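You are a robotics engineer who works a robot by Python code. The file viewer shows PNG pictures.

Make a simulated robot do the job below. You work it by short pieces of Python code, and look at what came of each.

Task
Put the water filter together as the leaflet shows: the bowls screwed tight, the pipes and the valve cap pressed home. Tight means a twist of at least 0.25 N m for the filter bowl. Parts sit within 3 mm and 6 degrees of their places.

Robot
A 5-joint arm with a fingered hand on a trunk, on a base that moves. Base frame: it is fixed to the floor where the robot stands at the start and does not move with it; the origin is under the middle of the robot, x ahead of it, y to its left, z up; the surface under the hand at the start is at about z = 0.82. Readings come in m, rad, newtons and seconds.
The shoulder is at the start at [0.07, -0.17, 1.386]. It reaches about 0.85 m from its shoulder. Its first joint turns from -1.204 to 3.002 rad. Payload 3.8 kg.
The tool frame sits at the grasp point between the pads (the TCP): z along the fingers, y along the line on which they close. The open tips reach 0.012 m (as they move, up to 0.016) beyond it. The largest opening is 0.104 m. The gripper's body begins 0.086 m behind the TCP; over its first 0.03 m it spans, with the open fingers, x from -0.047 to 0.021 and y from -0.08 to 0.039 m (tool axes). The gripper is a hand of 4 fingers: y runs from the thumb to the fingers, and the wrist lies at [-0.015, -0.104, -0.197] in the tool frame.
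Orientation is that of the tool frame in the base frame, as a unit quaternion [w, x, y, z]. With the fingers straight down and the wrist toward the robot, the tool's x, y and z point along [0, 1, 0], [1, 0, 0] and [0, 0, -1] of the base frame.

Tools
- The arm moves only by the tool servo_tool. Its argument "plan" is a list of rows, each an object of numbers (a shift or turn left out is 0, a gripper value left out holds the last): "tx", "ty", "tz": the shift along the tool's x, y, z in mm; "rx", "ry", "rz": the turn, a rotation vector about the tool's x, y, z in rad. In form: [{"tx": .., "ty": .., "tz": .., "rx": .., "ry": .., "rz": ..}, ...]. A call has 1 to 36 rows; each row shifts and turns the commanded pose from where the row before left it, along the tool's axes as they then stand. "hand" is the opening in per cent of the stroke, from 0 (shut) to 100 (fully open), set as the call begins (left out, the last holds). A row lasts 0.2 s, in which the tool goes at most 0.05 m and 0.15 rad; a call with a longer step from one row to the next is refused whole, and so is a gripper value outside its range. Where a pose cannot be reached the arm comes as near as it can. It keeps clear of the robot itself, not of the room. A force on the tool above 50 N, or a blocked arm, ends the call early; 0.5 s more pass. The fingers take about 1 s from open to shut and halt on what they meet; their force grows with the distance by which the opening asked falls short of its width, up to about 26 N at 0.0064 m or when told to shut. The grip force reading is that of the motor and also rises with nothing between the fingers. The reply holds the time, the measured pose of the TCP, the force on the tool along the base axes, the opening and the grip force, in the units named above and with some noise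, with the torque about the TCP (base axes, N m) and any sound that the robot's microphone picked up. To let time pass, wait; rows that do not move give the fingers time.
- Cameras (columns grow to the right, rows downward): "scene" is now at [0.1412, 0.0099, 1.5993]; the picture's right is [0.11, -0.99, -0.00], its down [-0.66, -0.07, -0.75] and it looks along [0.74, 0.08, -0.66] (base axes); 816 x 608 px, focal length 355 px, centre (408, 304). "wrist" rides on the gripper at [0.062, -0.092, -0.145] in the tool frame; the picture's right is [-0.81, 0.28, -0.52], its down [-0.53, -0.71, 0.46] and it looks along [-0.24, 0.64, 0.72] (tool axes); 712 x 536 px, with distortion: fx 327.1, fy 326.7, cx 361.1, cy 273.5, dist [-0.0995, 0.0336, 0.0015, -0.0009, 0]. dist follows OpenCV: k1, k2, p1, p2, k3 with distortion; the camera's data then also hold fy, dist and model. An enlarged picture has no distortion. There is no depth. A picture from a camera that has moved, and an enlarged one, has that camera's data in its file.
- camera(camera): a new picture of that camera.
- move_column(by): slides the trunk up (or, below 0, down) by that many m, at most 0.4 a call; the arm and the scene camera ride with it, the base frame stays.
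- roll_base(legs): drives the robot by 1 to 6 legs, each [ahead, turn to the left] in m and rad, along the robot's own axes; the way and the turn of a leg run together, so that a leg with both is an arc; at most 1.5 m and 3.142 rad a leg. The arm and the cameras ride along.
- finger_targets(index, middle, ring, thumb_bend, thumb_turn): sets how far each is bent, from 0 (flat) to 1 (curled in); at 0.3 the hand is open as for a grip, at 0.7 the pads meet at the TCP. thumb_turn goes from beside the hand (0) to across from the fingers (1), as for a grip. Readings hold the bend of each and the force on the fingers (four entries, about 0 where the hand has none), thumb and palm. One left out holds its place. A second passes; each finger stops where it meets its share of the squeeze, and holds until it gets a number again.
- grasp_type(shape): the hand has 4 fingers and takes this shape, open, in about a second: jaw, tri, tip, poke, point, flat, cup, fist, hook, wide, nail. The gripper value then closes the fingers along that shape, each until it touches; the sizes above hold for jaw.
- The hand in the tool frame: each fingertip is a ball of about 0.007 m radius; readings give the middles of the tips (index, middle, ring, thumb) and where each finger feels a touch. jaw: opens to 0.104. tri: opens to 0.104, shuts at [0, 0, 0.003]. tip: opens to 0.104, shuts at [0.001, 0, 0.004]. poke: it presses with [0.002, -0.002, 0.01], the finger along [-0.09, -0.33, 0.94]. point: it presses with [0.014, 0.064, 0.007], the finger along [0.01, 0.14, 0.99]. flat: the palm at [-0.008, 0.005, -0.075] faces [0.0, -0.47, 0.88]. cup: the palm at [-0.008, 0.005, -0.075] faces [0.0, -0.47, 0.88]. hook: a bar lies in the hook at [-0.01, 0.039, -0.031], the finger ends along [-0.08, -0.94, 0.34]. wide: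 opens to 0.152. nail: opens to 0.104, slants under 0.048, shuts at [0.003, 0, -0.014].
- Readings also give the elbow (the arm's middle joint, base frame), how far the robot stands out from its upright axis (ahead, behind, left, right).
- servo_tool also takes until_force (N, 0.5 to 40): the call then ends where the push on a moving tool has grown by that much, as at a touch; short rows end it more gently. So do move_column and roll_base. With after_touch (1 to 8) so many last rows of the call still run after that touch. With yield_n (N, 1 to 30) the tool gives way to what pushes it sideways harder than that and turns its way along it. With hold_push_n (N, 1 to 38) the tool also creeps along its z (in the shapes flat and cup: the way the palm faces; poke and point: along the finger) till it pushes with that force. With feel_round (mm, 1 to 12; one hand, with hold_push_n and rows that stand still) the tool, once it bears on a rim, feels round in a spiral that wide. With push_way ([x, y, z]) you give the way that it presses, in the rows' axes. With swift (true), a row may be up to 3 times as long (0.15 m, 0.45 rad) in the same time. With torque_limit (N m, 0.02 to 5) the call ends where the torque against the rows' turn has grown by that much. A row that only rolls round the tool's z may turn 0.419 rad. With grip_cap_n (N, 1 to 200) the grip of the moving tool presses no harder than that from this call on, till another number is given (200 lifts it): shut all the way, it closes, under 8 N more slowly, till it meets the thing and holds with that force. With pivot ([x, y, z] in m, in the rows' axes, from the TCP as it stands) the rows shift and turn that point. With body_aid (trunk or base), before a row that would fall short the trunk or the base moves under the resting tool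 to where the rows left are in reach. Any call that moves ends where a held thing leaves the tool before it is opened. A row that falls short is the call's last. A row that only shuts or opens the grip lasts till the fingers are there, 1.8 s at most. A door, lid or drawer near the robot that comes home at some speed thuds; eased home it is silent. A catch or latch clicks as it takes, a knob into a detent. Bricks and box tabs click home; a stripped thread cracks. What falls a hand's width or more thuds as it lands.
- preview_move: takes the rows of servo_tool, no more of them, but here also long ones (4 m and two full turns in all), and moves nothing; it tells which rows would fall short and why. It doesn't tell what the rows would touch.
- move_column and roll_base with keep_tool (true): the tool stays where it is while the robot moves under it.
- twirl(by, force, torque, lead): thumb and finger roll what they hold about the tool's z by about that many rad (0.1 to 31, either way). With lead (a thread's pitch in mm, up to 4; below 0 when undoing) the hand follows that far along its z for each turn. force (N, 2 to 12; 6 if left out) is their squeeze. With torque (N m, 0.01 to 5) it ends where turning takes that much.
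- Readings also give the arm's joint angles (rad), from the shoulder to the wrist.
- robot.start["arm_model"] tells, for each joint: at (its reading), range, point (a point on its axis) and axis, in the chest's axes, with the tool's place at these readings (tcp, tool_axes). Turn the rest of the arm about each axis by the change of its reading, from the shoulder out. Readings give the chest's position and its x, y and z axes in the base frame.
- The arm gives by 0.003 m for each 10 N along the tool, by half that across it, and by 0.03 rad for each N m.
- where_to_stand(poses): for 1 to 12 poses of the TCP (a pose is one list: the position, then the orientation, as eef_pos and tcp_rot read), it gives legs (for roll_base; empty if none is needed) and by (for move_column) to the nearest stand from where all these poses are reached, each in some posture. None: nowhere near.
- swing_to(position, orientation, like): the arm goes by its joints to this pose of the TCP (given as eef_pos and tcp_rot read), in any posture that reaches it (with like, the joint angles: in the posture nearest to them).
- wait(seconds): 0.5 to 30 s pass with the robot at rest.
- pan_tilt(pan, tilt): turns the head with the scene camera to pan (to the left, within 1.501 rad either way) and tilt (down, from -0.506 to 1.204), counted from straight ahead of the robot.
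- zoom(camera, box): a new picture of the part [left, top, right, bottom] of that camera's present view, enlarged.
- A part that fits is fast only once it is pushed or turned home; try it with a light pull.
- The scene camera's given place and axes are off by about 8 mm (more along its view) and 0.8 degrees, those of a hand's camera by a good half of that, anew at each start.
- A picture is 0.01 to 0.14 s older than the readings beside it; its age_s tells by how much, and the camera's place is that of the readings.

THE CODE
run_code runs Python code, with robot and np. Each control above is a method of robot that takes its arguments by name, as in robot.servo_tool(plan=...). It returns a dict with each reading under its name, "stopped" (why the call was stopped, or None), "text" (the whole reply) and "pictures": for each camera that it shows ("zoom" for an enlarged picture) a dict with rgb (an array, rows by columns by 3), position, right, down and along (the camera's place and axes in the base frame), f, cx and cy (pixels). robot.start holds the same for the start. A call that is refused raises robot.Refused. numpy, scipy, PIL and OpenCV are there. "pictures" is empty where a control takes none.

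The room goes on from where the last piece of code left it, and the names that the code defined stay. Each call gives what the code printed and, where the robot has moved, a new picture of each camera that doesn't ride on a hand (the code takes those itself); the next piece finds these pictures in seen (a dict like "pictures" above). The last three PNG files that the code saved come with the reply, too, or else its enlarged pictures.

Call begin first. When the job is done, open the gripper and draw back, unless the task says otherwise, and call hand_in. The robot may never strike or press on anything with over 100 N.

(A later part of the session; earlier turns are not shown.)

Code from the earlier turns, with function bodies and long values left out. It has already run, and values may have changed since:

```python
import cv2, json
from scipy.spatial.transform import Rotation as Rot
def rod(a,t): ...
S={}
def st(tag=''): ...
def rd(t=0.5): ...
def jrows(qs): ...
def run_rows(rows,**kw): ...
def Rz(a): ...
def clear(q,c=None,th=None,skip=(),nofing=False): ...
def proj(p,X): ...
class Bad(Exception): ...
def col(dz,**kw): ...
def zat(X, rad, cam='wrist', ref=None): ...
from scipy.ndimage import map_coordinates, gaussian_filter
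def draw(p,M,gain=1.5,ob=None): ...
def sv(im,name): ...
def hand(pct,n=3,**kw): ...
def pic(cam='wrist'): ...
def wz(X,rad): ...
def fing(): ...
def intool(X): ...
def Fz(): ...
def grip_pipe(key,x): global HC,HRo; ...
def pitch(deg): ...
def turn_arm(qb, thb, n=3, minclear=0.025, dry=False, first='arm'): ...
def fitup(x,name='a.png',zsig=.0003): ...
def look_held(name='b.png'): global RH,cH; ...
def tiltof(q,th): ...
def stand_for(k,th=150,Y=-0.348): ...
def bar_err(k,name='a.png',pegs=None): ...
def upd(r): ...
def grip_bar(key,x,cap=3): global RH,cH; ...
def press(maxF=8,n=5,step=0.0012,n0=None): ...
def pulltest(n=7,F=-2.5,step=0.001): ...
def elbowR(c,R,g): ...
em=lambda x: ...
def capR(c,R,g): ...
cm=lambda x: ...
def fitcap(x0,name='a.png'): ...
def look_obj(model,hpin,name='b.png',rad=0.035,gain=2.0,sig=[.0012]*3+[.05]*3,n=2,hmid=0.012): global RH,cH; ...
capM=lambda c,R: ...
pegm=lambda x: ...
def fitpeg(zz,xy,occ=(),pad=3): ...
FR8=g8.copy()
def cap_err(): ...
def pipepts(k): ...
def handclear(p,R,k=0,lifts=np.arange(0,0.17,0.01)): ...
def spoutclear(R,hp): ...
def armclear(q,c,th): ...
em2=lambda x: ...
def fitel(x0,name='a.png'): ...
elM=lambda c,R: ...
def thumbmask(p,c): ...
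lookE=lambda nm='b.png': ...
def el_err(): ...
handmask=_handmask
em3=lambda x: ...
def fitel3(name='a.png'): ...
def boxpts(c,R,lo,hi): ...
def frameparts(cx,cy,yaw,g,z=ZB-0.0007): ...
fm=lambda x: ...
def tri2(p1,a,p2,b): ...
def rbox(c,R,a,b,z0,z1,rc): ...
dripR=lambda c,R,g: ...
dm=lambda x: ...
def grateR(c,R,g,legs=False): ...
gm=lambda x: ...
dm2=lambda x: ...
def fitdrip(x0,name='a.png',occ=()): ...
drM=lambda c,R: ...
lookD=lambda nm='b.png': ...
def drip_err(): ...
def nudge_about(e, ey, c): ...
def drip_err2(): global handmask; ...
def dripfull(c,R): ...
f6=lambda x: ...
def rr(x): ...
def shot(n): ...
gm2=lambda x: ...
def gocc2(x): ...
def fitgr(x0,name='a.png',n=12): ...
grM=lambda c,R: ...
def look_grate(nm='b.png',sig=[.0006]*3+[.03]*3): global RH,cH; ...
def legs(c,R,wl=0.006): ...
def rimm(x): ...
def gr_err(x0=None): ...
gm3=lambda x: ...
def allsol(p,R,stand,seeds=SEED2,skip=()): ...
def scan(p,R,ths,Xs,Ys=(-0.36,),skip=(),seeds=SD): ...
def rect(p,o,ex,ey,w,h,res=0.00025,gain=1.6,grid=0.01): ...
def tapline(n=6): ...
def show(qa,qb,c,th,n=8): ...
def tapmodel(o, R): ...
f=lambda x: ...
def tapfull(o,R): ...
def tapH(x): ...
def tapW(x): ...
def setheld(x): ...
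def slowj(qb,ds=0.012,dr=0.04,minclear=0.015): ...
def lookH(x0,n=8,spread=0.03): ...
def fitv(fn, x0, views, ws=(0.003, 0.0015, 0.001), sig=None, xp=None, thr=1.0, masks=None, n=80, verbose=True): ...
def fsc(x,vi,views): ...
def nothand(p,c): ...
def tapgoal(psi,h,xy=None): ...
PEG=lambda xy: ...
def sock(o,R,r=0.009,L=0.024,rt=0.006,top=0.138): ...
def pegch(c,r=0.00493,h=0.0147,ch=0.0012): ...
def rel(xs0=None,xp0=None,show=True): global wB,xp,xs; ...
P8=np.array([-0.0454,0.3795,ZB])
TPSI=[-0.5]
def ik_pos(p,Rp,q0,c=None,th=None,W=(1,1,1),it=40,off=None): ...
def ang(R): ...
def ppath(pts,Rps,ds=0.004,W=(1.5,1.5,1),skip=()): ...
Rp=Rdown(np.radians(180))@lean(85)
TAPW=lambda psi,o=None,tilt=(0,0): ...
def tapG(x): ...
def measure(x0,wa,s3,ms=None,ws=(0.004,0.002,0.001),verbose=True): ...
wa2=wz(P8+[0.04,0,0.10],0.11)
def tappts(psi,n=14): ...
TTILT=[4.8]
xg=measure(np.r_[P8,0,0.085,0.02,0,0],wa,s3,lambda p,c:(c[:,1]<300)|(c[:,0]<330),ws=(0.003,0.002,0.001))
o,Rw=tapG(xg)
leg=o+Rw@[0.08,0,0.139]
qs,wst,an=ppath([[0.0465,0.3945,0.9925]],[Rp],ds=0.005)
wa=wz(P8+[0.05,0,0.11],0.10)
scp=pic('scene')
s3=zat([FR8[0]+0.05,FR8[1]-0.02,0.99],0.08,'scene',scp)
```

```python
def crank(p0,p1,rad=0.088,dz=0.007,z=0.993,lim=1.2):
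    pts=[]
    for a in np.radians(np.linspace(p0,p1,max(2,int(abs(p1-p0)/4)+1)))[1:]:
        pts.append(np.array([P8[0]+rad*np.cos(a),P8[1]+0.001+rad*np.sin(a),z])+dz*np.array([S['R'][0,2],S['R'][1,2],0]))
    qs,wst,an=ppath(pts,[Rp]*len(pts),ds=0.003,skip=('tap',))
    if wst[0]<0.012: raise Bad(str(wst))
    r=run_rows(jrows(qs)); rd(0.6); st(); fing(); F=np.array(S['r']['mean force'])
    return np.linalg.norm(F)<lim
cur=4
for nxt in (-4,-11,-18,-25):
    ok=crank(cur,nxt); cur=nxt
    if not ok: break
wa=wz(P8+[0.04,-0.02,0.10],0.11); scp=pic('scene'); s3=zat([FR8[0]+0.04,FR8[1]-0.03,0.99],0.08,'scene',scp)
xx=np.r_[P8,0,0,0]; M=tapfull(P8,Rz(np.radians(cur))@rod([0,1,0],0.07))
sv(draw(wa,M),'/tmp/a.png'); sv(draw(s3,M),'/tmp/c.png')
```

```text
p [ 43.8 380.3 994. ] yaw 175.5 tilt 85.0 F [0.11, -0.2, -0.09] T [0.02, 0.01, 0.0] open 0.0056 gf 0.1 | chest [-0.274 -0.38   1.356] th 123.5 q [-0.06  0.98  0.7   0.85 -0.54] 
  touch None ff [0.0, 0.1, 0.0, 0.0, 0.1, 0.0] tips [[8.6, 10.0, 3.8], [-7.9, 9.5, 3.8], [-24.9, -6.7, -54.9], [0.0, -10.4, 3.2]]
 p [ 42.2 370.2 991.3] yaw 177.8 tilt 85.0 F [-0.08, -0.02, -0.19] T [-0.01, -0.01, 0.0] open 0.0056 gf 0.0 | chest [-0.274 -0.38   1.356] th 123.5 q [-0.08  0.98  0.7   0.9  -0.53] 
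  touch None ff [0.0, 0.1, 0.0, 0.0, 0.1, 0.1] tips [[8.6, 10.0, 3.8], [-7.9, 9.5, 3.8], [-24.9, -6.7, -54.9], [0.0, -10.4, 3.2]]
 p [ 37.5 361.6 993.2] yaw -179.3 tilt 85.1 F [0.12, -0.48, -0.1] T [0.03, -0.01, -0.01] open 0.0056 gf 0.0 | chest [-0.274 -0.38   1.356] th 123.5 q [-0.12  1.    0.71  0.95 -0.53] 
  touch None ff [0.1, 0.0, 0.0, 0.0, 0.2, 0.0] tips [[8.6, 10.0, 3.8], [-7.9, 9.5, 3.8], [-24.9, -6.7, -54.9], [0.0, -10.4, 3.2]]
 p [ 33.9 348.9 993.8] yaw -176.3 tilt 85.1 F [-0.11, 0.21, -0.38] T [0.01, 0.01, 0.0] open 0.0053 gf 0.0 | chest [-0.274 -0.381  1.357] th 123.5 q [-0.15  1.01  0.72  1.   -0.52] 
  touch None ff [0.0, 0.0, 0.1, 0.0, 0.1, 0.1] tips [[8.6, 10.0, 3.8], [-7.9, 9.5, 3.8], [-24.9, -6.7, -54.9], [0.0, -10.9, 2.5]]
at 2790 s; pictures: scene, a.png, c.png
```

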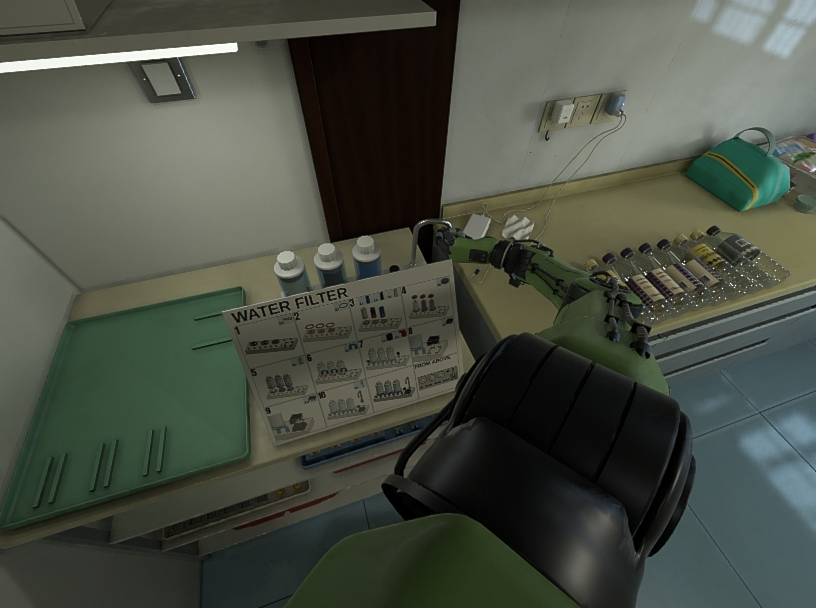

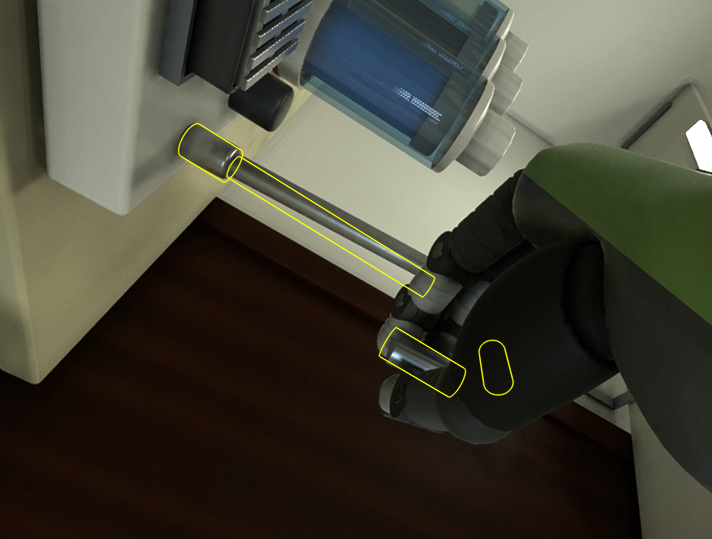

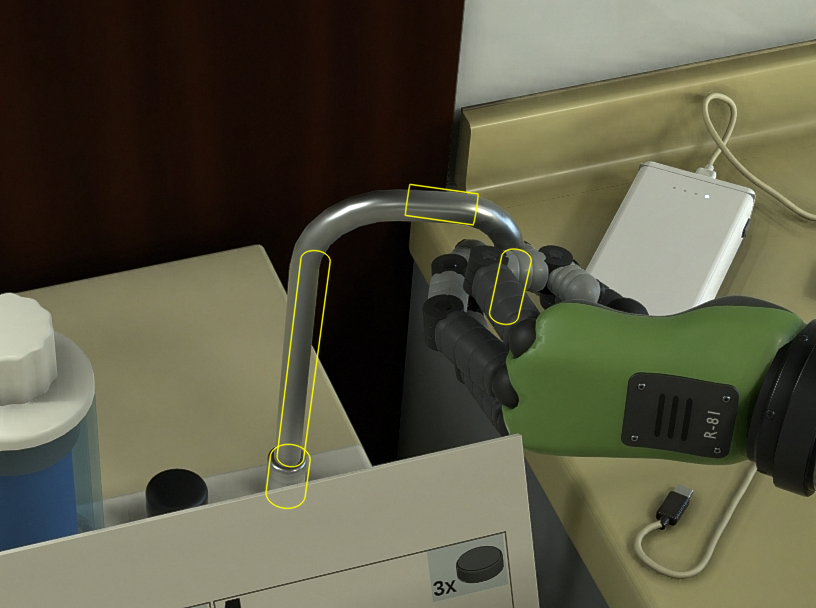

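```python
for nxt in (-35,-45,-55,-65):
    ok=crank(cur,nxt); cur=nxt
    if not ok: break
wa=wz(P8+[0.02,-0.03,0.08],0.10); scp=pic('scene'); s3=zat([FR8[0]+0.02,FR8[1]-0.04,0.99],0.08,'scene',scp)
M=tapfull(P8,Rz(np.radians(cur))@rod([0,1,0],0.07))
sv(draw(wa,M),'/tmp/a.png'); sv(draw(s3,M),'/tmp/c.png')
```

```text
p [ 26.9 339.1 992.9] yaw -173.4 tilt 85.0 F [-0.03, -0.35, 0.0] T [0.02, -0.01, -0.01] open 0.0053 gf 0.1 | chest [-0.274 -0.381  1.357] th 123.5 q [-0.18  1.02  0.74  1.04 -0.52] 
  touch None ff [0.0, 0.0, 0.0, 0.0, 0.1, 0.0] tips [[8.6, 10.0, 3.8], [-7.9, 9.5, 3.8], [-24.9, -6.7, -54.9], [0.0, -10.9, 2.5]]
 p [ 16.4 323.9 994.4] yaw -169.5 tilt 85.6 F [0.23, -0.42, -0.14] T [-0.02, 0.0, 0.0] open 0.0053 gf 0.1 | chest [-0.274 -0.38   1.356] th 123.5 q [-0.21  1.02  0.76  1.1  -0.53] 
  touch None ff [0.1, 0.1, 0.1, 0.0, 0.1, 0.1] tips [[8.6, 10.0, 3.8], [-7.9, 9.5, 3.8], [-24.9, -6.7, -54.9], [0.0, -10.9, 2.5]]
 p [  4.6 315.  992.1] yaw -167.4 tilt 85.4 F [0.31, -0.56, -0.21] T [0.0, -0.03, 0.01] open 0.0053 gf 0.0 | chest [-0.274 -0.38   1.356] th 123.5 q [-0.24  1.02  0.8   1.11 -0.54] 
  touch [None, None, None, [0.0014, -0.0042, -0.0021]] ff [0.2, 0.2, 0.1, 0.0, 0.4, 0.0] tips [[8.6, 10.0, 3.8], [-9.4, 10.1, 3.8], [-24.9, -6.7, -54.9], [-0.4, -10.4, 1.9]]
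 p [ -9.4 307.7 992.1] yaw -164.8 tilt 85.5 F [0.09, 0.28, 0.01] T [-0.02, 0.02, 0.01] open 0.005 gf 0.0 | chest [-0.274 -0.38   1.356] th 123.5 q [-0.27  1.02  0.84  1.11 -0.54] 
  touch None ff [0.0, 0.0, 0.0, 0.1, 0.1, 0.0] tips [[8.6, 10.0, 3.8], [-7.7, 10.2, 4.2], [-24.9, -6.7, -54.9], [-0.4, -12.0, 3.0]]
at 2802 s; pictures: scene, a.png, c.png
```

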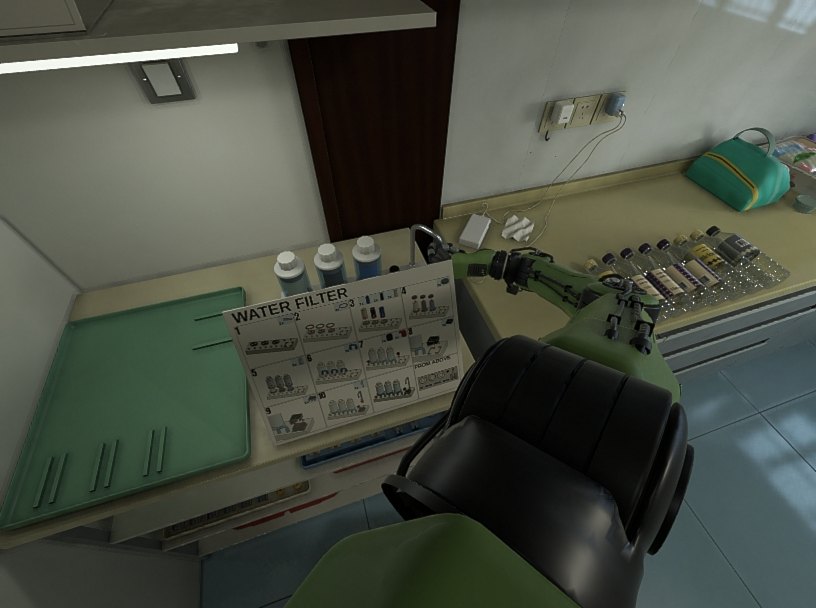

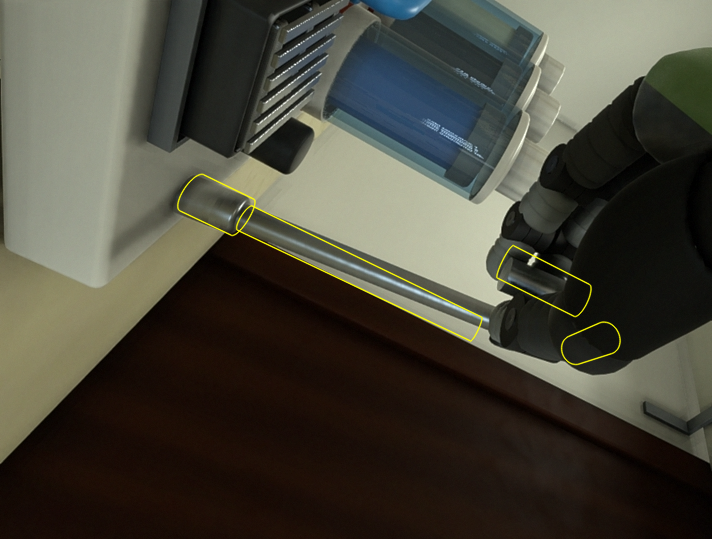

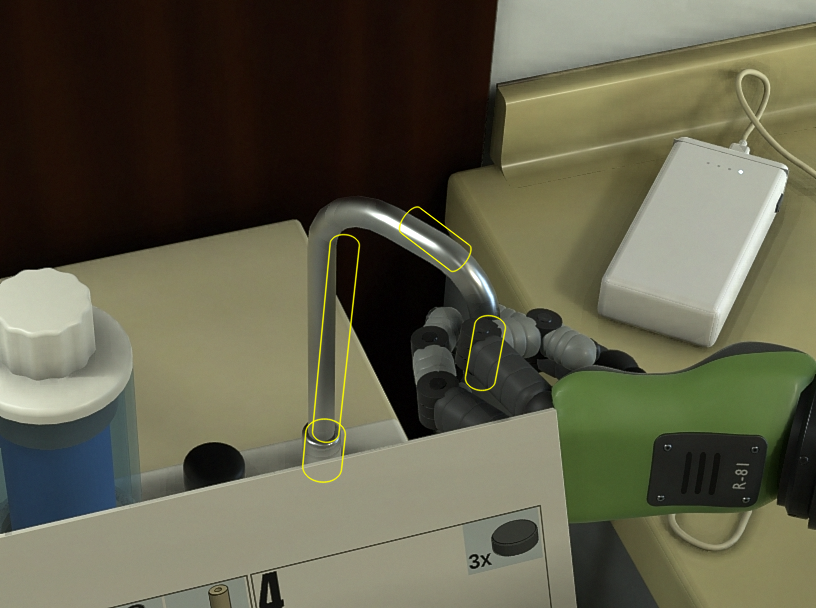

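```python
for nxt in (-75,-85,-95):
    ok=crank(cur,nxt,dz=0.008); cur=nxt
    if not ok: break
print(clear(S['q'],skip=('tap',)))
wa=wz(P8+[0.0,-0.03,0.08],0.10); scp=pic('scene'); s3=zat([FR8[0],FR8[1]-0.04,0.99],0.08,'scene',scp)
M=tapfull(P8,rod([0,1,0],-0.06)@Rz(np.radians(-88))@rod([0,1,0],0.05))
sv(draw(wa,M),'/tmp/a.png'); sv(draw(s3,M),'/tmp/c.png')
```

```text
p [-25.5 302.7 993.4] yaw -163.2 tilt 85.5 F [0.0, -0.07, 0.29] T [-0.02, 0.0, -0.01] open 0.0046 gf 0.0 | chest [-0.274 -0.38   1.357] th 123.5 q [-0.29  1.02  0.9   1.09 -0.55] 
  touch [None, None, None, [0.0008, -0.0069, -0.006]] ff [0.0, 0.1, 0.0, 0.0, 0.3, 0.1] tips [[8.6, 10.0, 3.8], [-7.7, 10.2, 4.2], [-24.9, -6.7, -54.9], [-0.1, -11.4, 2.8]]
 p [-40.6 300.3 994.4] yaw -162.1 tilt 85.3 F [-0.3, 0.23, 0.35] T [-0.01, -0.02, -0.01] open 0.0041 gf 0.1 | chest [-0.275 -0.38   1.358] th 123.5 q [-0.3   1.03  0.96  1.05 -0.56] 
  touch None ff [0.1, 0.0, 0.0, 0.1, 0.1, 0.1] tips [[8.6, 10.0, 3.8], [-7.7, 10.2, 4.2], [-24.9, -6.7, -54.9], [-0.1, -11.4, 2.8]]
 p [-54.4 300.3 991.6] yaw -161.9 tilt 85.6 F [0.04, -1.07, 1.0] T [-0.03, -0.01, 0.03] open 0.0043 gf 0.0 | chest [-0.275 -0.38   1.354] th 123.5 q [-0.3   1.02  1.    1.02 -0.56] 
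  touch [None, None, None, [0.0013, -0.0091, -0.0087]] ff [0.0, 0.0, 0.0, 0.1, 1.1, 0.1] tips [[8.6, 10.0, 3.8], [-7.7, 10.2, 4.2], [-24.9, -6.7, -54.9], [-0.1, -11.4, 2.8]]
(0.0197, 'counter', 28)
at 2815 s; pictures: scene, a.png, c.png
```

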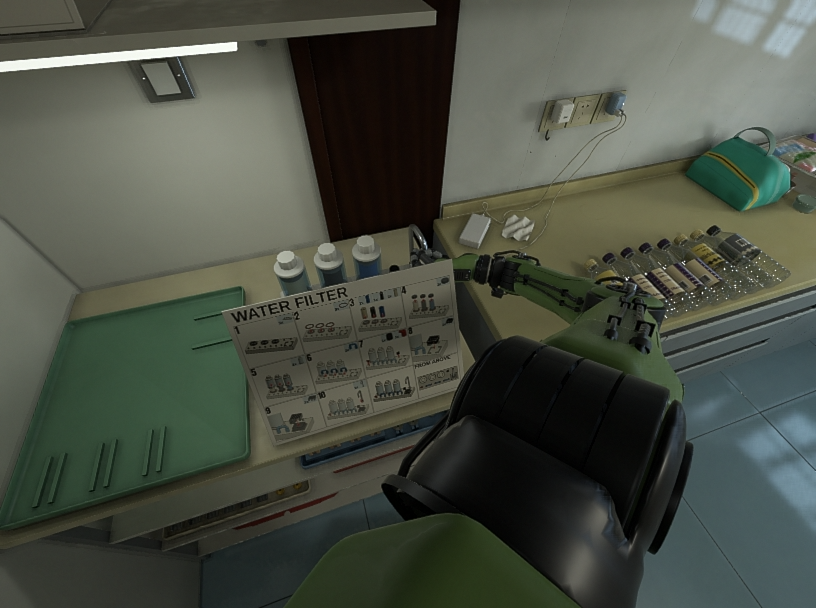

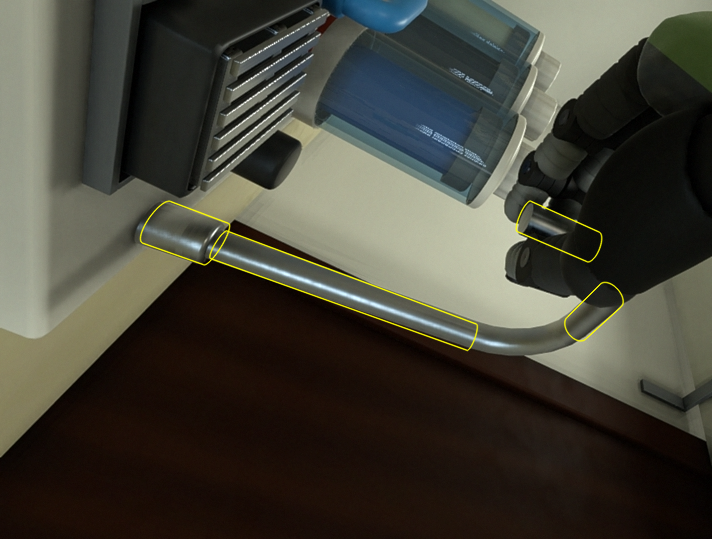

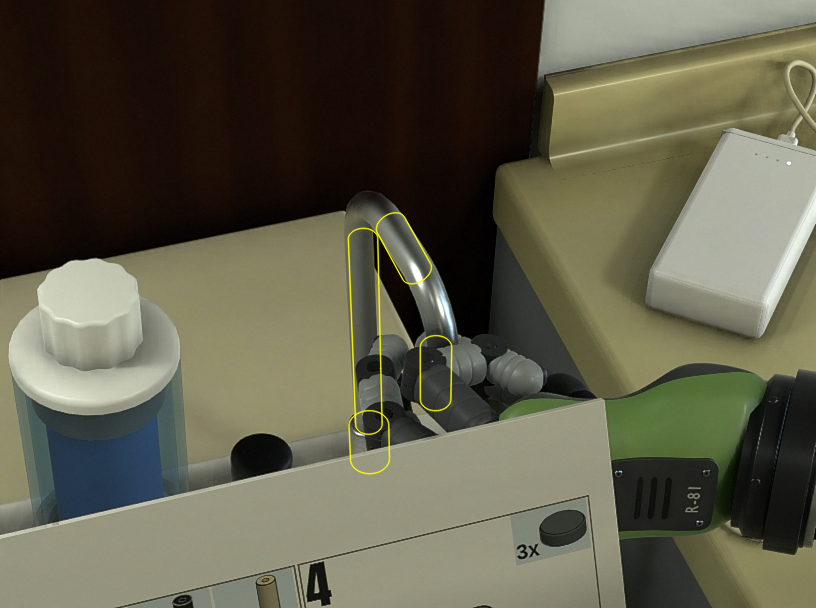

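```python
qs,wst,an=ppath([S['p']+[0.003,-0.002,0]],[Rp],ds=0.002,skip=('tap',)); run_rows(jrows(qs)); rd(); st(); fing()
hand(14,3); hand(34,4); rd(1); st(); fing()
wa=wz(P8+[0.0,-0.03,0.08],0.10); scp=pic('scene'); s3=zat([FR8[0],FR8[1]-0.04,0.99],0.08,'scene',scp)
xg=measure(np.r_[P8+[0,0.001,0],0.07,-0.03,np.radians(-86),0,0],wa,s3,lambda p,c:(c[:,1]<330),ws=(0.005,0.003,0.002,0.001))
wB=wz(P8+[0,0,0.012],0.028); sv(np.clip(wB['rgb']*2.0,0,255).astype(np.uint8),'/tmp/b.png')
```

```text
p [-53.9 300.  991.3] yaw -161.5 tilt 85.5 F [0.19, -1.24, -0.11] T [0.01, -0.05, 0.02] open 0.006 gf 0.0 | chest [-0.275 -0.379  1.354] th 123.5 q [-0.31  1.02  1.    1.02 -0.56] 
  touch [None, None, None, [0.0009, -0.0091, -0.0094]] ff [0.0, 0.0, 0.0, 0.1, 1.2, 0.0] tips [[8.6, 10.0, 3.8], [-7.7, 10.2, 4.2], [-24.9, -6.7, -54.9], [-0.1, -11.4, 2.8]]
 p [-54.  299.7 991.3] yaw -161.5 tilt 85.5 F [0.09, 0.1, -0.14] T [-0.03, 0.01, 0.05] open 0.032 gf 0.0 | chest [-0.275 -0.38   1.354] th 123.5 q [-0.31  1.02  1.    1.02 -0.56] 
  touch None ff [0.1, 0.0, 0.1, 0.1, 0.0, 0.1] tips [[9.7, 25.2, 4.4], [-8.3, 25.0, 3.7], [-24.9, -6.7, -54.9], [0.1, -26.1, 2.8]]
fitv [  -44.59   380.51   860.69    68.66   -24.48 -1461.35    -0.5     -1.97] n 270 med 0.08 inl 0.85
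tilt x 3.9 y -1.4 psi -83.7
at 2823 s; pictures: scene, a.png, c.png, b.png
```

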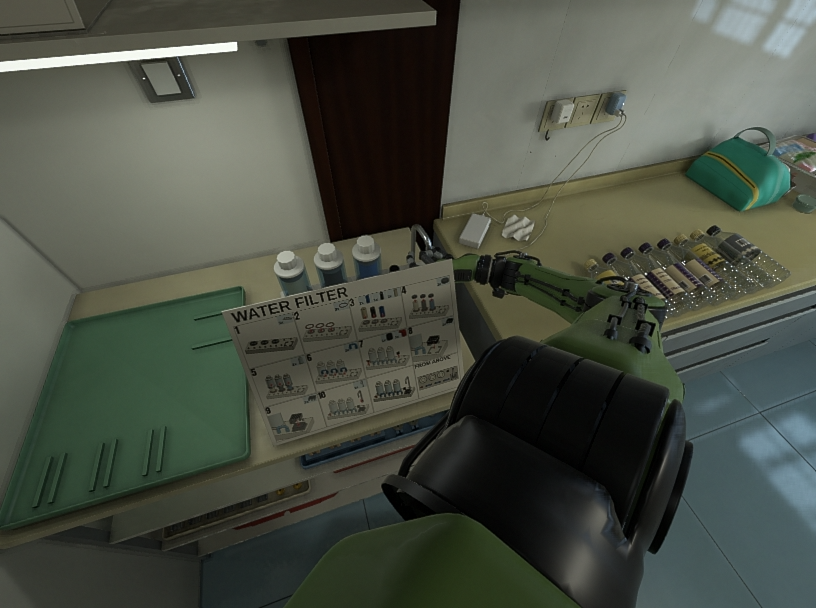

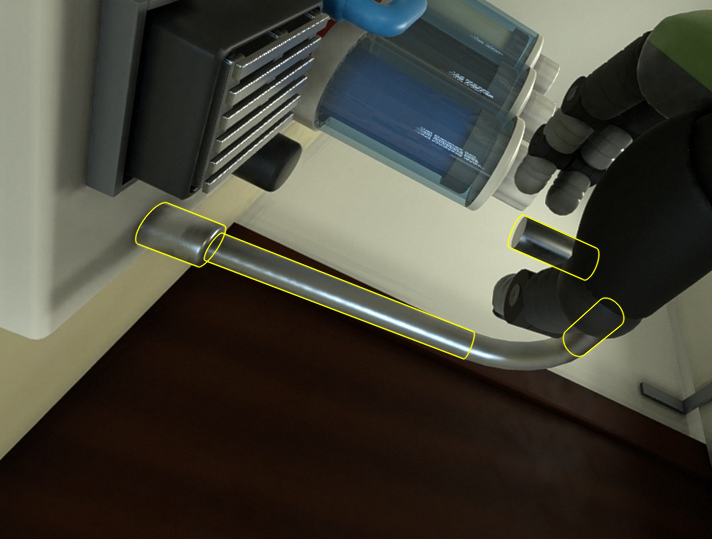

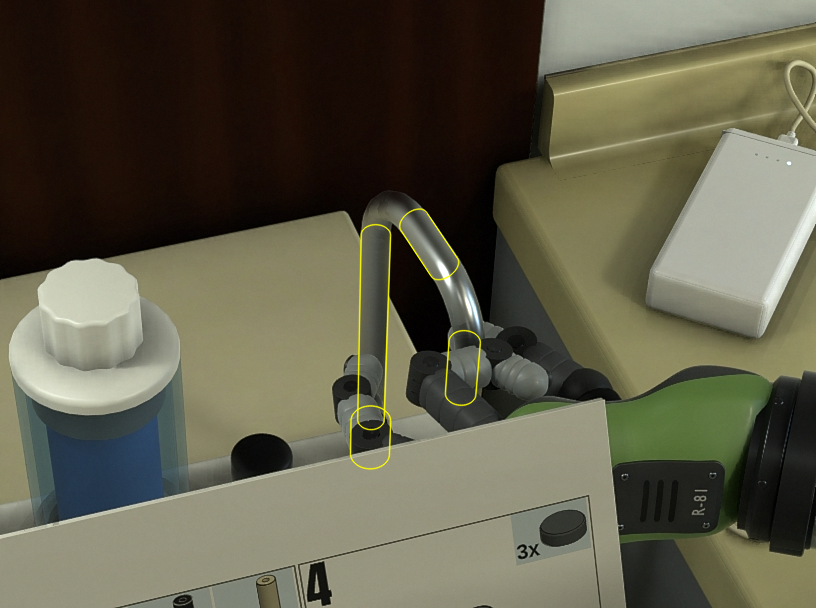

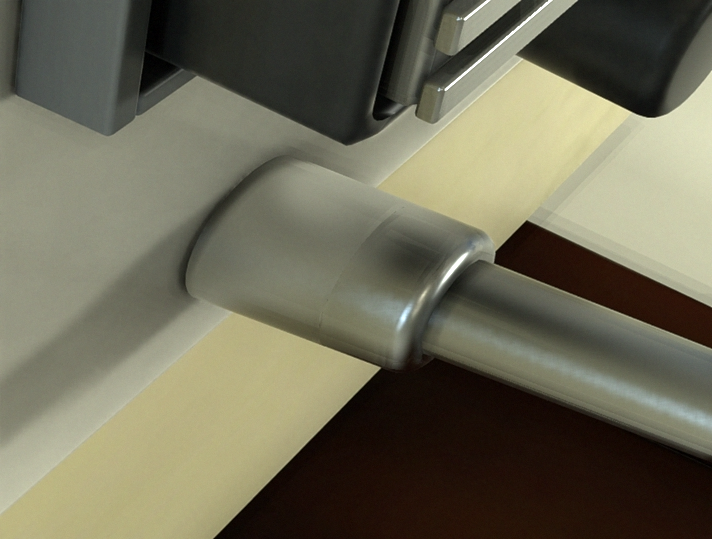

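```python
o,Rw=tapG(xg); leg=o+Rw@[0.08,0,0.133]; print(leg,intool(leg))
hand(24,3)
zt=S['R'][:,2]*[1,1,0]; yt=S['R'][:,1]*[1,1,0]
p1=np.array([leg[0],leg[1],0.990])-0.002*zt+0.002*yt
qs,wst,an=ppath([p1],[Rp],ds=0.003,skip=('tap',)); print(wst,an); run_rows(jrows(qs)); rd(); st(); fing(); print(intool(leg))
for k in range(4):
    qs,wst,an=ppath([p1+[-0.005*(k+1),0.0005*k,0]],[Rp],ds=0.002,skip=('tap',))
    if wst[0]<0.012: print(wst); break
    run_rows(jrows(qs)); rd(); st(); print('  ',S['r']['finger forces'],S['r'].get('touch'))
    if np.linalg.norm(S['r']['mean force'])>1.3: break
wa=wz(P8+[0.0,-0.03,0.08],0.10); scp=pic('scene'); s3=zat([FR8[0],FR8[1]-0.04,0.99],0.08,'scene',scp)
xg2=measure(np.r_[P8+[0,0.001,0],0.05,-0.06,np.radians(-89),-0.0005,-0.002],wa,s3,lambda p,c:(c[:,1]<330),ws=(0.005,0.003,0.002,0.001))
```

```text
[-0.039   0.292   0.9881] [ 0.004  -0.0117 -0.0117]
(0.017, 'counter', 28) [20.1 85.8  0.9]
 p [-38.7 289.1 992.5] yaw -159.8 tilt 85.4 F [-0.26, 0.12, 0.33] T [-0.02, -0.01, 0.0] open 0.0247 gf 0.0 | chest [-0.275 -0.38   1.357] th 123.5 q [-0.33  1.03  0.96  1.1  -0.56] 
  touch None ff [0.0, 0.0, 0.0, 0.0, 0.1, 0.0] tips [[9.0, 20.2, 4.0], [-7.9, 19.9, 4.0], [-24.9, -6.7, -54.9], [0.5, -20.6, 3.8]]
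[ 0.0041 -0.0007  0.0032]
 p [-45.9 290.  989.7] yaw -160.0 tilt 85.9 F [-0.32, -0.21, -0.3] T [0.0, 0.01, 0.01] open 0.0247 gf 0.0 | chest [-0.275 -0.379  1.354] th 123.5 q [-0.32  1.02  0.97  1.09 -0.57] 
   [0.0, 0.0, 0.0, 0.0, 0.0, 0.0] None
 p [-51.3 289.9 989.9] yaw -160.0 tilt 85.9 F [0.11, 0.14, -0.12] T [0.01, -0.02, -0.02] open 0.0247 gf 0.0 | chest [-0.275 -0.379  1.354] th 123.5 q [-0.32  1.02  0.98  1.08 -0.58] 
   [0.1, 0.1, 0.1, 0.1, 0.1, 0.0] None
 p [-54.1 290.1 989.3] yaw -160.0 tilt 85.3 F [-0.11, -0.21, -0.01] T [-0.01, 0.02, 0.0] open 0.0247 gf 0.0 | chest [-0.275 -0.379  1.354] th 123.5 q [-0.33  1.02  1.01  1.05 -0.57] 
   [0.0, 0.0, 0.1, 0.0, 0.1, 0.0] None
 p [-58.2 291.3 990.1] yaw -160.0 tilt 85.7 F [0.14, -0.08, -0.23] T [-0.02, 0.0, 0.01] open 0.0247 gf 0.0 | chest [-0.275 -0.379  1.354] th 123.5 q [-0.33  1.02  1.02  1.04 -0.58] 
   [0.0, 0.0, 0.0, 0.0, 0.1, 0.0] None
fitv [  -43.09   379.44   860.78    57.47   -41.47 -1572.2     -0.5     -3.13] n 278 med 0.17 inl 0.70
tilt x 3.3 y -2.4 psi -90.1
at 2845 s; pictures: scene, a.png, c.png
```

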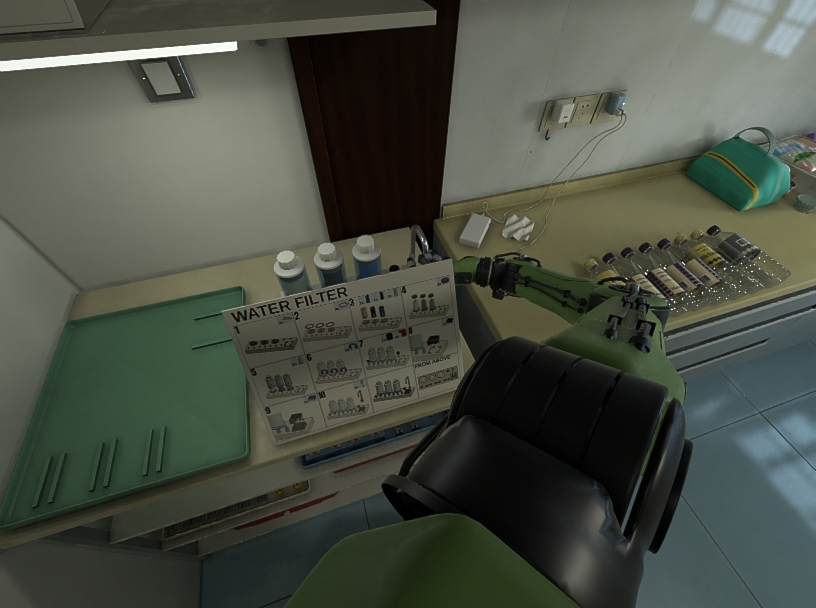

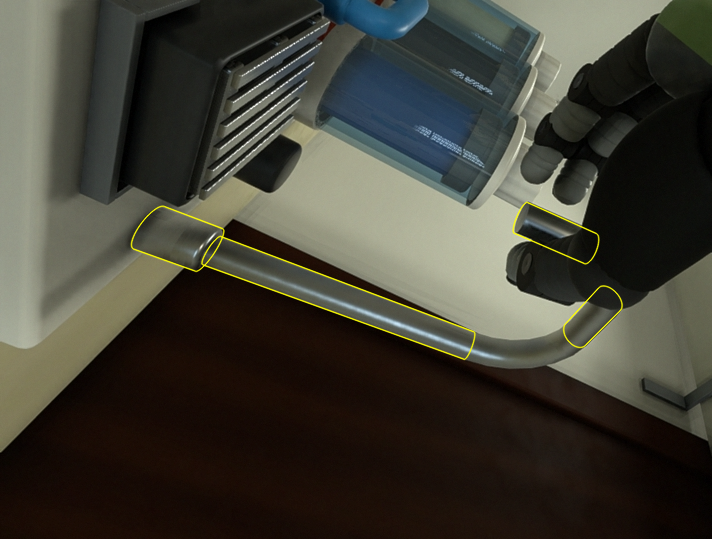

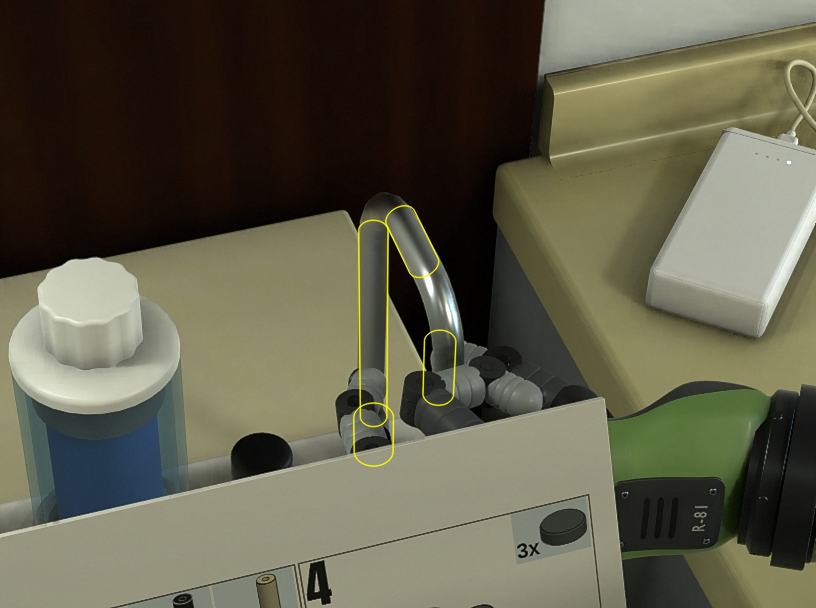

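```python
def cline(R1=0.035,R2=0.022,H=0.1745,W=0.08,step=0.003):
    P=[(0,t) for t in np.arange(0.028,H-R1,step)]
    P+=[(R1-R1*np.cos(a),H-R1+R1*np.sin(a)) for a in np.linspace(0,np.pi/2,18)]
    P+=[(s,H) for s in np.linspace(R1,W-R2,8)[1:-1]]
    P+=[(W-R2+R2*np.sin(a),H-R2+R2*np.cos(a)) for a in np.linspace(0,np.pi/2,12)]
    P+=[(W,t) for t in np.linspace(H-R2,0.128,9)[1:]]
    P=np.array(P); return np.c_[P[:,0],0*P[:,0],P[:,1]]
CL=cline(); CT=np.gradient(CL,axis=0); CT/=np.linalg.norm(CT,axis=1)[:,None]
def sil(p,o,R,r=0.00587):
    C=o+CL@R.T; Tn=CT@R.T; v=C-p['position']; n=np.cross(v,Tn); sn=np.linalg.norm(n,axis=1)/np.linalg.norm(v,axis=1); n/=np.linalg.norm(n,axis=1)[:,None]
    a=proj(p,C+r*n); b=proj(p,C-r*n); t2=proj(p,C+1e-3*Tn)-proj(p,C); t2/=np.linalg.norm(t2,axis=1)[:,None]; N=np.c_[-t2[:,1],t2[:,0]]
    return np.vstack([a,b]),np.vstack([N,N]),np.r_[sn,sn]>0.35,np.r_[np.linalg.norm(v,axis=1),np.linalg.norm(v,axis=1)]/p['f']
def tubefit(fn,x0,views,sig,masks,xp=None,ws=(0.004,0.0025,0.0015,0.0008),thr=1.5):
    x=np.array(x0,float); xp=x.copy() if xp is None else np.array(xp,float); sig=np.array(sig,float)
    for w in ws:
        ob=[]
        for vi,p in enumerate(views):
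            c,N,ok,sc=sil(p,*fn(x,vi)); wp=max(2,w/sc.mean()); t=np.arange(-wp,wp+.01,0.5); G=c[:,None]+t[None,:,None]*N[:,None]
            if 'sm' not in p: p['sm']=gaussian_filter(p['rgb'].astype(np.float32),(1.0,1.0,0))
            Hh,Ww=p['rgb'].shape[:2]; ok=ok&((G[...,0]>1)&(G[...,0]<Ww-2)&(G[...,1]>1)&(G[...,1]<Hh-2)).all(1)
            if masks[vi] is not None: ok&=masks[vi](p,c)
            I=np.stack([map_coordinates(np.log(p['sm'][...,k]+12),[G[...,1],G[...,0]],order=1) for k in range(3)],-1); D=np.gradient(I,axis=1)*2
            g=(np.abs(D.mean(-1))*0.4+np.linalg.norm(D-D.mean(-1,keepdims=True),axis=-1)*2)*100; j=g.argmax(1); ok&=(j>0)&(j<len(t)-1)&(g.max(1)>thr)
            ob.append((ok,(c+t[j][:,None]*N),N,sc))
        def res(x): return np.concatenate([(((sil(p,*fn(x,vi))[0]-ob[vi][1])*ob[vi][2]).sum(1)*ob[vi][3])[ob[vi][0]] for vi,p in enumerate(views)])
        for it in range(5):
            f_=res(x); J=np.array([(res(x+1e-5*e)-f_)/1e-5 for e in np.eye(len(x))]).T; wt=1/np.sqrt(1+(f_/(w*0.3))**2)/0.001
            x=x+np.linalg.lstsq(np.vstack([J*wt[:,None],np.diag(1/sig)]),-np.r_[f_*wt,(x-xp)/sig],rcond=None)[0]
    f_=res(x); print('tube',np.round(x[:3]*1000,1),'tilt x %.1f y %.1f psi %.1f'%tuple(np.degrees(x[3:6])),np.round(x[6:]*1000,1),'n',len(f_),'med %.2f'%(np.median(np.abs(f_))*1000)); return x
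def drawt(p,o,R,gain=1.6):
    im=np.ascontiguousarray(np.clip(p['rgb']*gain,0,255).astype(np.uint8)); c,N,ok,sc=sil(p,o,R)
    for u in c[ok]: cv2.circle(im,tuple(np.round(u*16).astype(int)),18,(255,255,0),-1,cv2.LINE_AA,4)
    return im
def measure2(x0,V,masks,ws=(0.004,0.0025,0.0015,0.0008)):
    def fn(x,vi):
        o,R=tapG(x); p=V[vi]
        if np.linalg.norm(p['position']-P8)>0.55: o=o+p['right']*x[6]+p['down']*x[7]
        return o,R
    x=tubefit(fn,x0,V,[0.0015,0.0015,0.0015,0.1,0.1,0.3,0.003,0.003],masks,xp=np.r_[P8+[0,0.001,-0.001],x0[3:6],0,0],ws=ws)
    for vi,p in enumerate(V[:3]): sv(drawt(p,*fn(x,vi)),'/tmp/%s.png'%'acb'[vi])
    return x
xg2=measure2(np.r_[P8+[0,0.001,-0.001],0.06,-0.035,np.radians(-87.5),0,-0.002],[wa,s3],[handmask,lambda p,c:c[:,1]<335])
```

```text
tube [-44.8 380.9 860.4] tilt x 4.6 y -1.1 psi -89.6 [-1.5 -1.4] n 171 med 0.26
at 2845 s; pictures: a.png, c.png
```

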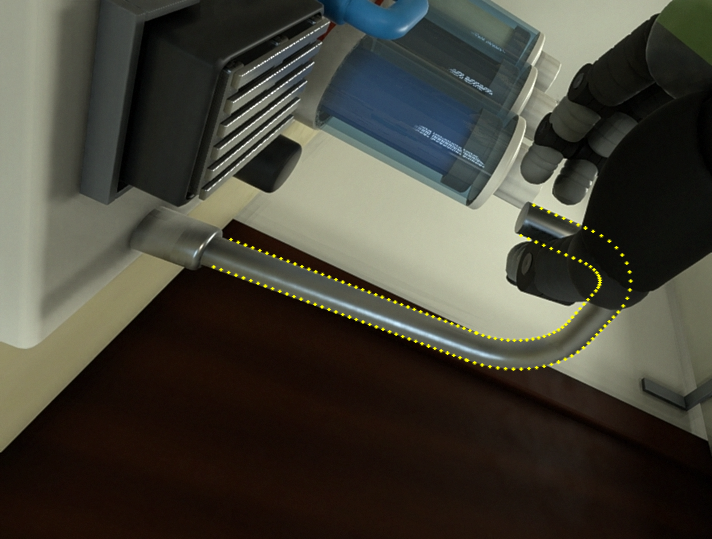

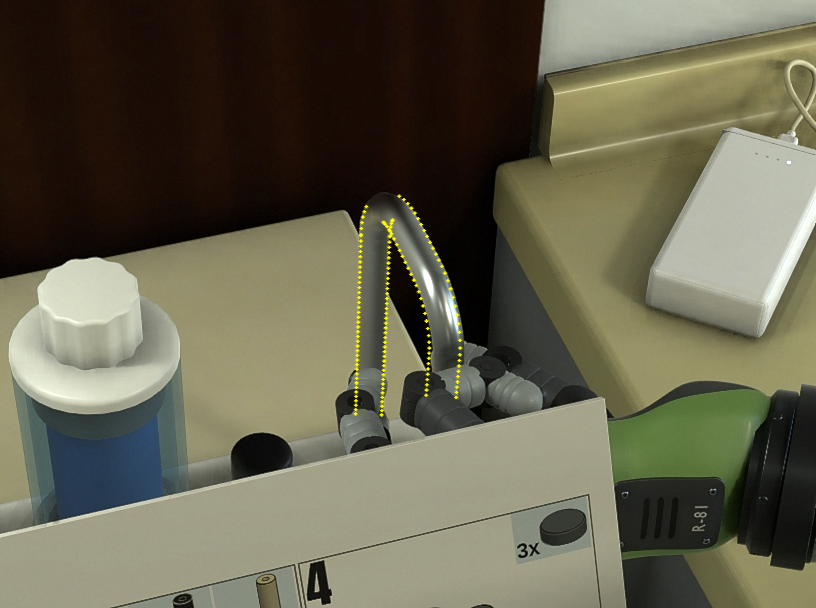

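```python
TPSI[0]=-89.0; TTILT[0]=4.6
qs,wst,an=ppath([S['p']+[0.009,0,0.001]],[Rp],ds=0.003,skip=('tap',)); run_rows(jrows(qs)); hand(36,3); st(); print(clear(S['q']))
qs,wst,an=ppath([[-0.036,0.262,0.995],[-0.005,0.25,1.0]],[Rp,Rp],ds=0.004); print(wst,an,[clear(q) for q in qs[::3]])
if wst[0]>0.007:
    run_rows(jrows(qs),until_force=2.5); rd(); st()
wa=wz(P8+[0.0,-0.035,0.09],0.115); scp=pic('scene'); s3=zat([FR8[0],FR8[1]-0.04,0.99],0.08,'scene',scp)
xg2=measure2(xg2,[wa,s3],[handmask,lambda p,c:c[:,1]<400])
```

```text
p [-50.1 291.1 991.1] yaw -159.8 tilt 85.2 F [0.12, 0.01, 0.23] T [0.02, 0.01, -0.01] open 0.0355 gf 0.0 | chest [-0.275 -0.379  1.354] th 123.5 q [-0.33  1.03  1.    1.07 -0.56] 
(0.0072, 'tap', 12)
(0.0065, 'tap', 12) [27.2 87.3  2.2] [(0.0072, 'tap', 12), (0.0065, 'tap', 12), (0.0069, 'tap', 12), (0.0084, 'tap', 12), (0.011, 'tap', 12), (0.0098, 'leaf', 20), (0.008, 'leaf', 20), (0.0114, 'leaf', 20), (0.0178, 'leaf', 20)]
tube [-44.8 381.1 860.3] tilt x 4.3 y -0.4 psi -89.5 [-0.7 -1.8] n 205 med 0.25
at 2851 s; pictures: scene, a.png, c.png
```

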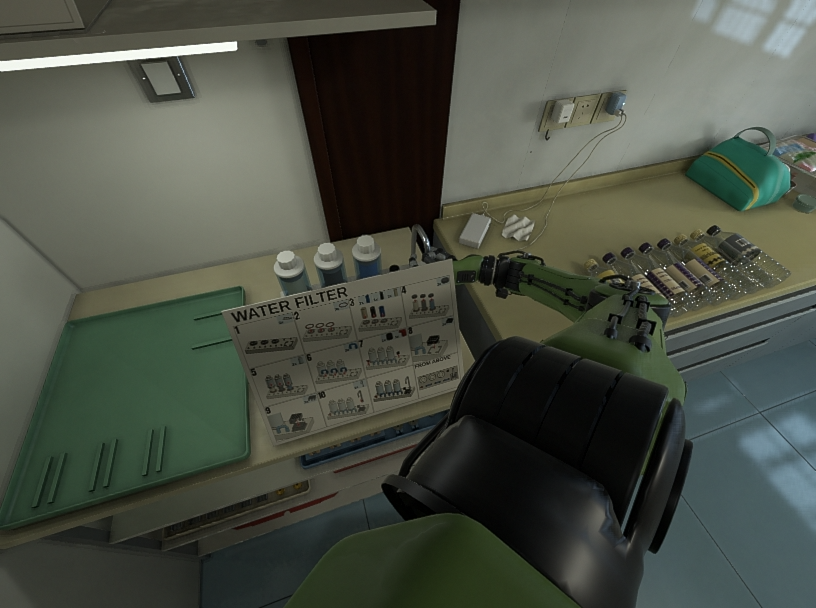

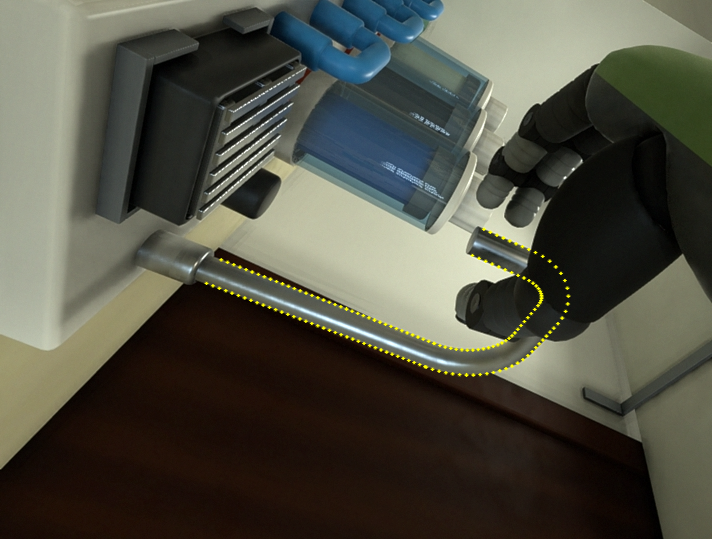

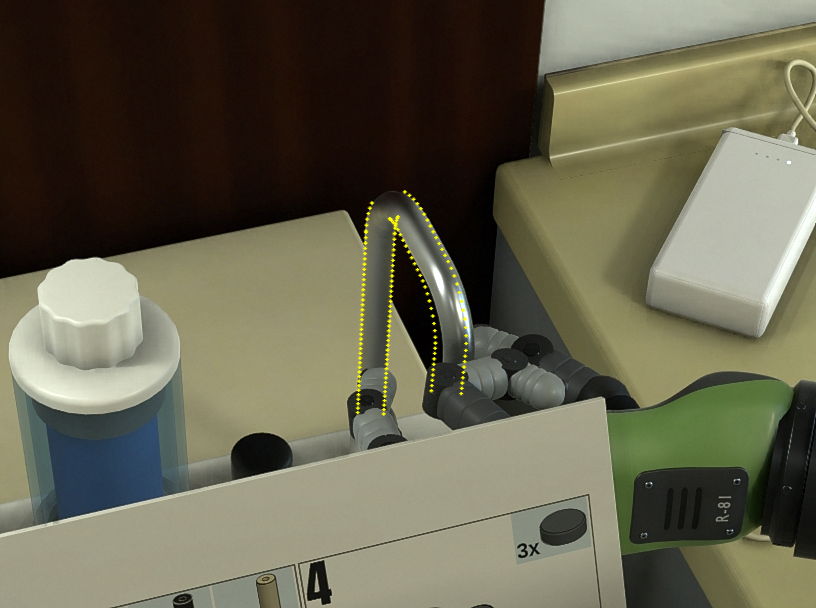

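```python
hand(24,3)
qs,wst,an=ppath([[-0.0615,0.2915,0.990]],[Rp],ds=0.002,skip=('tap',)); print(wst); run_rows(jrows(qs),until_force=1.5); rd(); st(); fing()
qs,wst,an=ppath([[-0.050,0.290,0.991]],[Rp],ds=0.003,skip=('tap',)); run_rows(jrows(qs)); hand(36,3); st()
TPSI[0]=-90.5
qs,wst,an=ppath([[-0.037,0.266,0.995],[-0.005,0.255,1.0]],[Rp,Rp],ds=0.004); print(wst,an)
if wst[0]>0.006:
    run_rows(jrows(qs),until_force=2.5); rd(); st()
wa=wz(P8+[0.0,-0.035,0.09],0.115); scp=pic('scene'); s3=zat([FR8[0],FR8[1]-0.04,0.99],0.08,'scene',scp)
xg2=measure2(xg2,[wa,s3],[handmask,lambda p,c:c[:,1]<400])
```

```text
(0.0181, 'counter', 28)
   >> out of reach, approached as far as the arm can : row 9 (row 9: the arm can't take that pose from this posture; short by 0.003 m and 0.0 rad)
 p [-55.6 291.6 990.2] yaw -160.1 tilt 85.4 F [-0.3, -0.29, -0.01] T [-0.01, 0.01, -0.01] open 0.0247 gf 0.0 | chest [-0.275 -0.379  1.354] th 123.5 q [-0.33  1.02  1.01  1.04 -0.56] 
  touch None ff [0.0, 0.0, 0.0, 0.0, 0.1, 0.0] tips [[8.5, 20.2, 3.8], [-7.8, 19.5, 4.4], [-24.9, -6.7, -54.9], [0.8, -21.5, 3.2]]
 p [-49.4 289.8 989.7] yaw -159.8 tilt 86.1 F [-0.2, 0.02, -0.16] T [0.01, 0.01, 0.01] open 0.0363 gf 0.0 | chest [-0.275 -0.379  1.354] th 123.5 q [-0.32  1.02  0.98  1.09 -0.57] 
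(0.0099, 'leaf', 20) [26.4 87.2  2.1]
 p [  -5.2  255.3 1003.3] yaw -153.8 tilt 87.1 F [-0.13, -0.1, -0.2] T [0.0, 0.0, -0.01] open 0.0363 gf 0.1 | chest [-0.275 -0.38   1.358] th 123.5 q [-0.36  1.05  0.8   1.38 -0.56] 
tube [-44.3 381.5 861.3] tilt x 5.0 y -0.0 psi -87.9 [-1.4 -1. ] n 223 med 0.18
at 2865 s; pictures: scene, a.png, c.png
```

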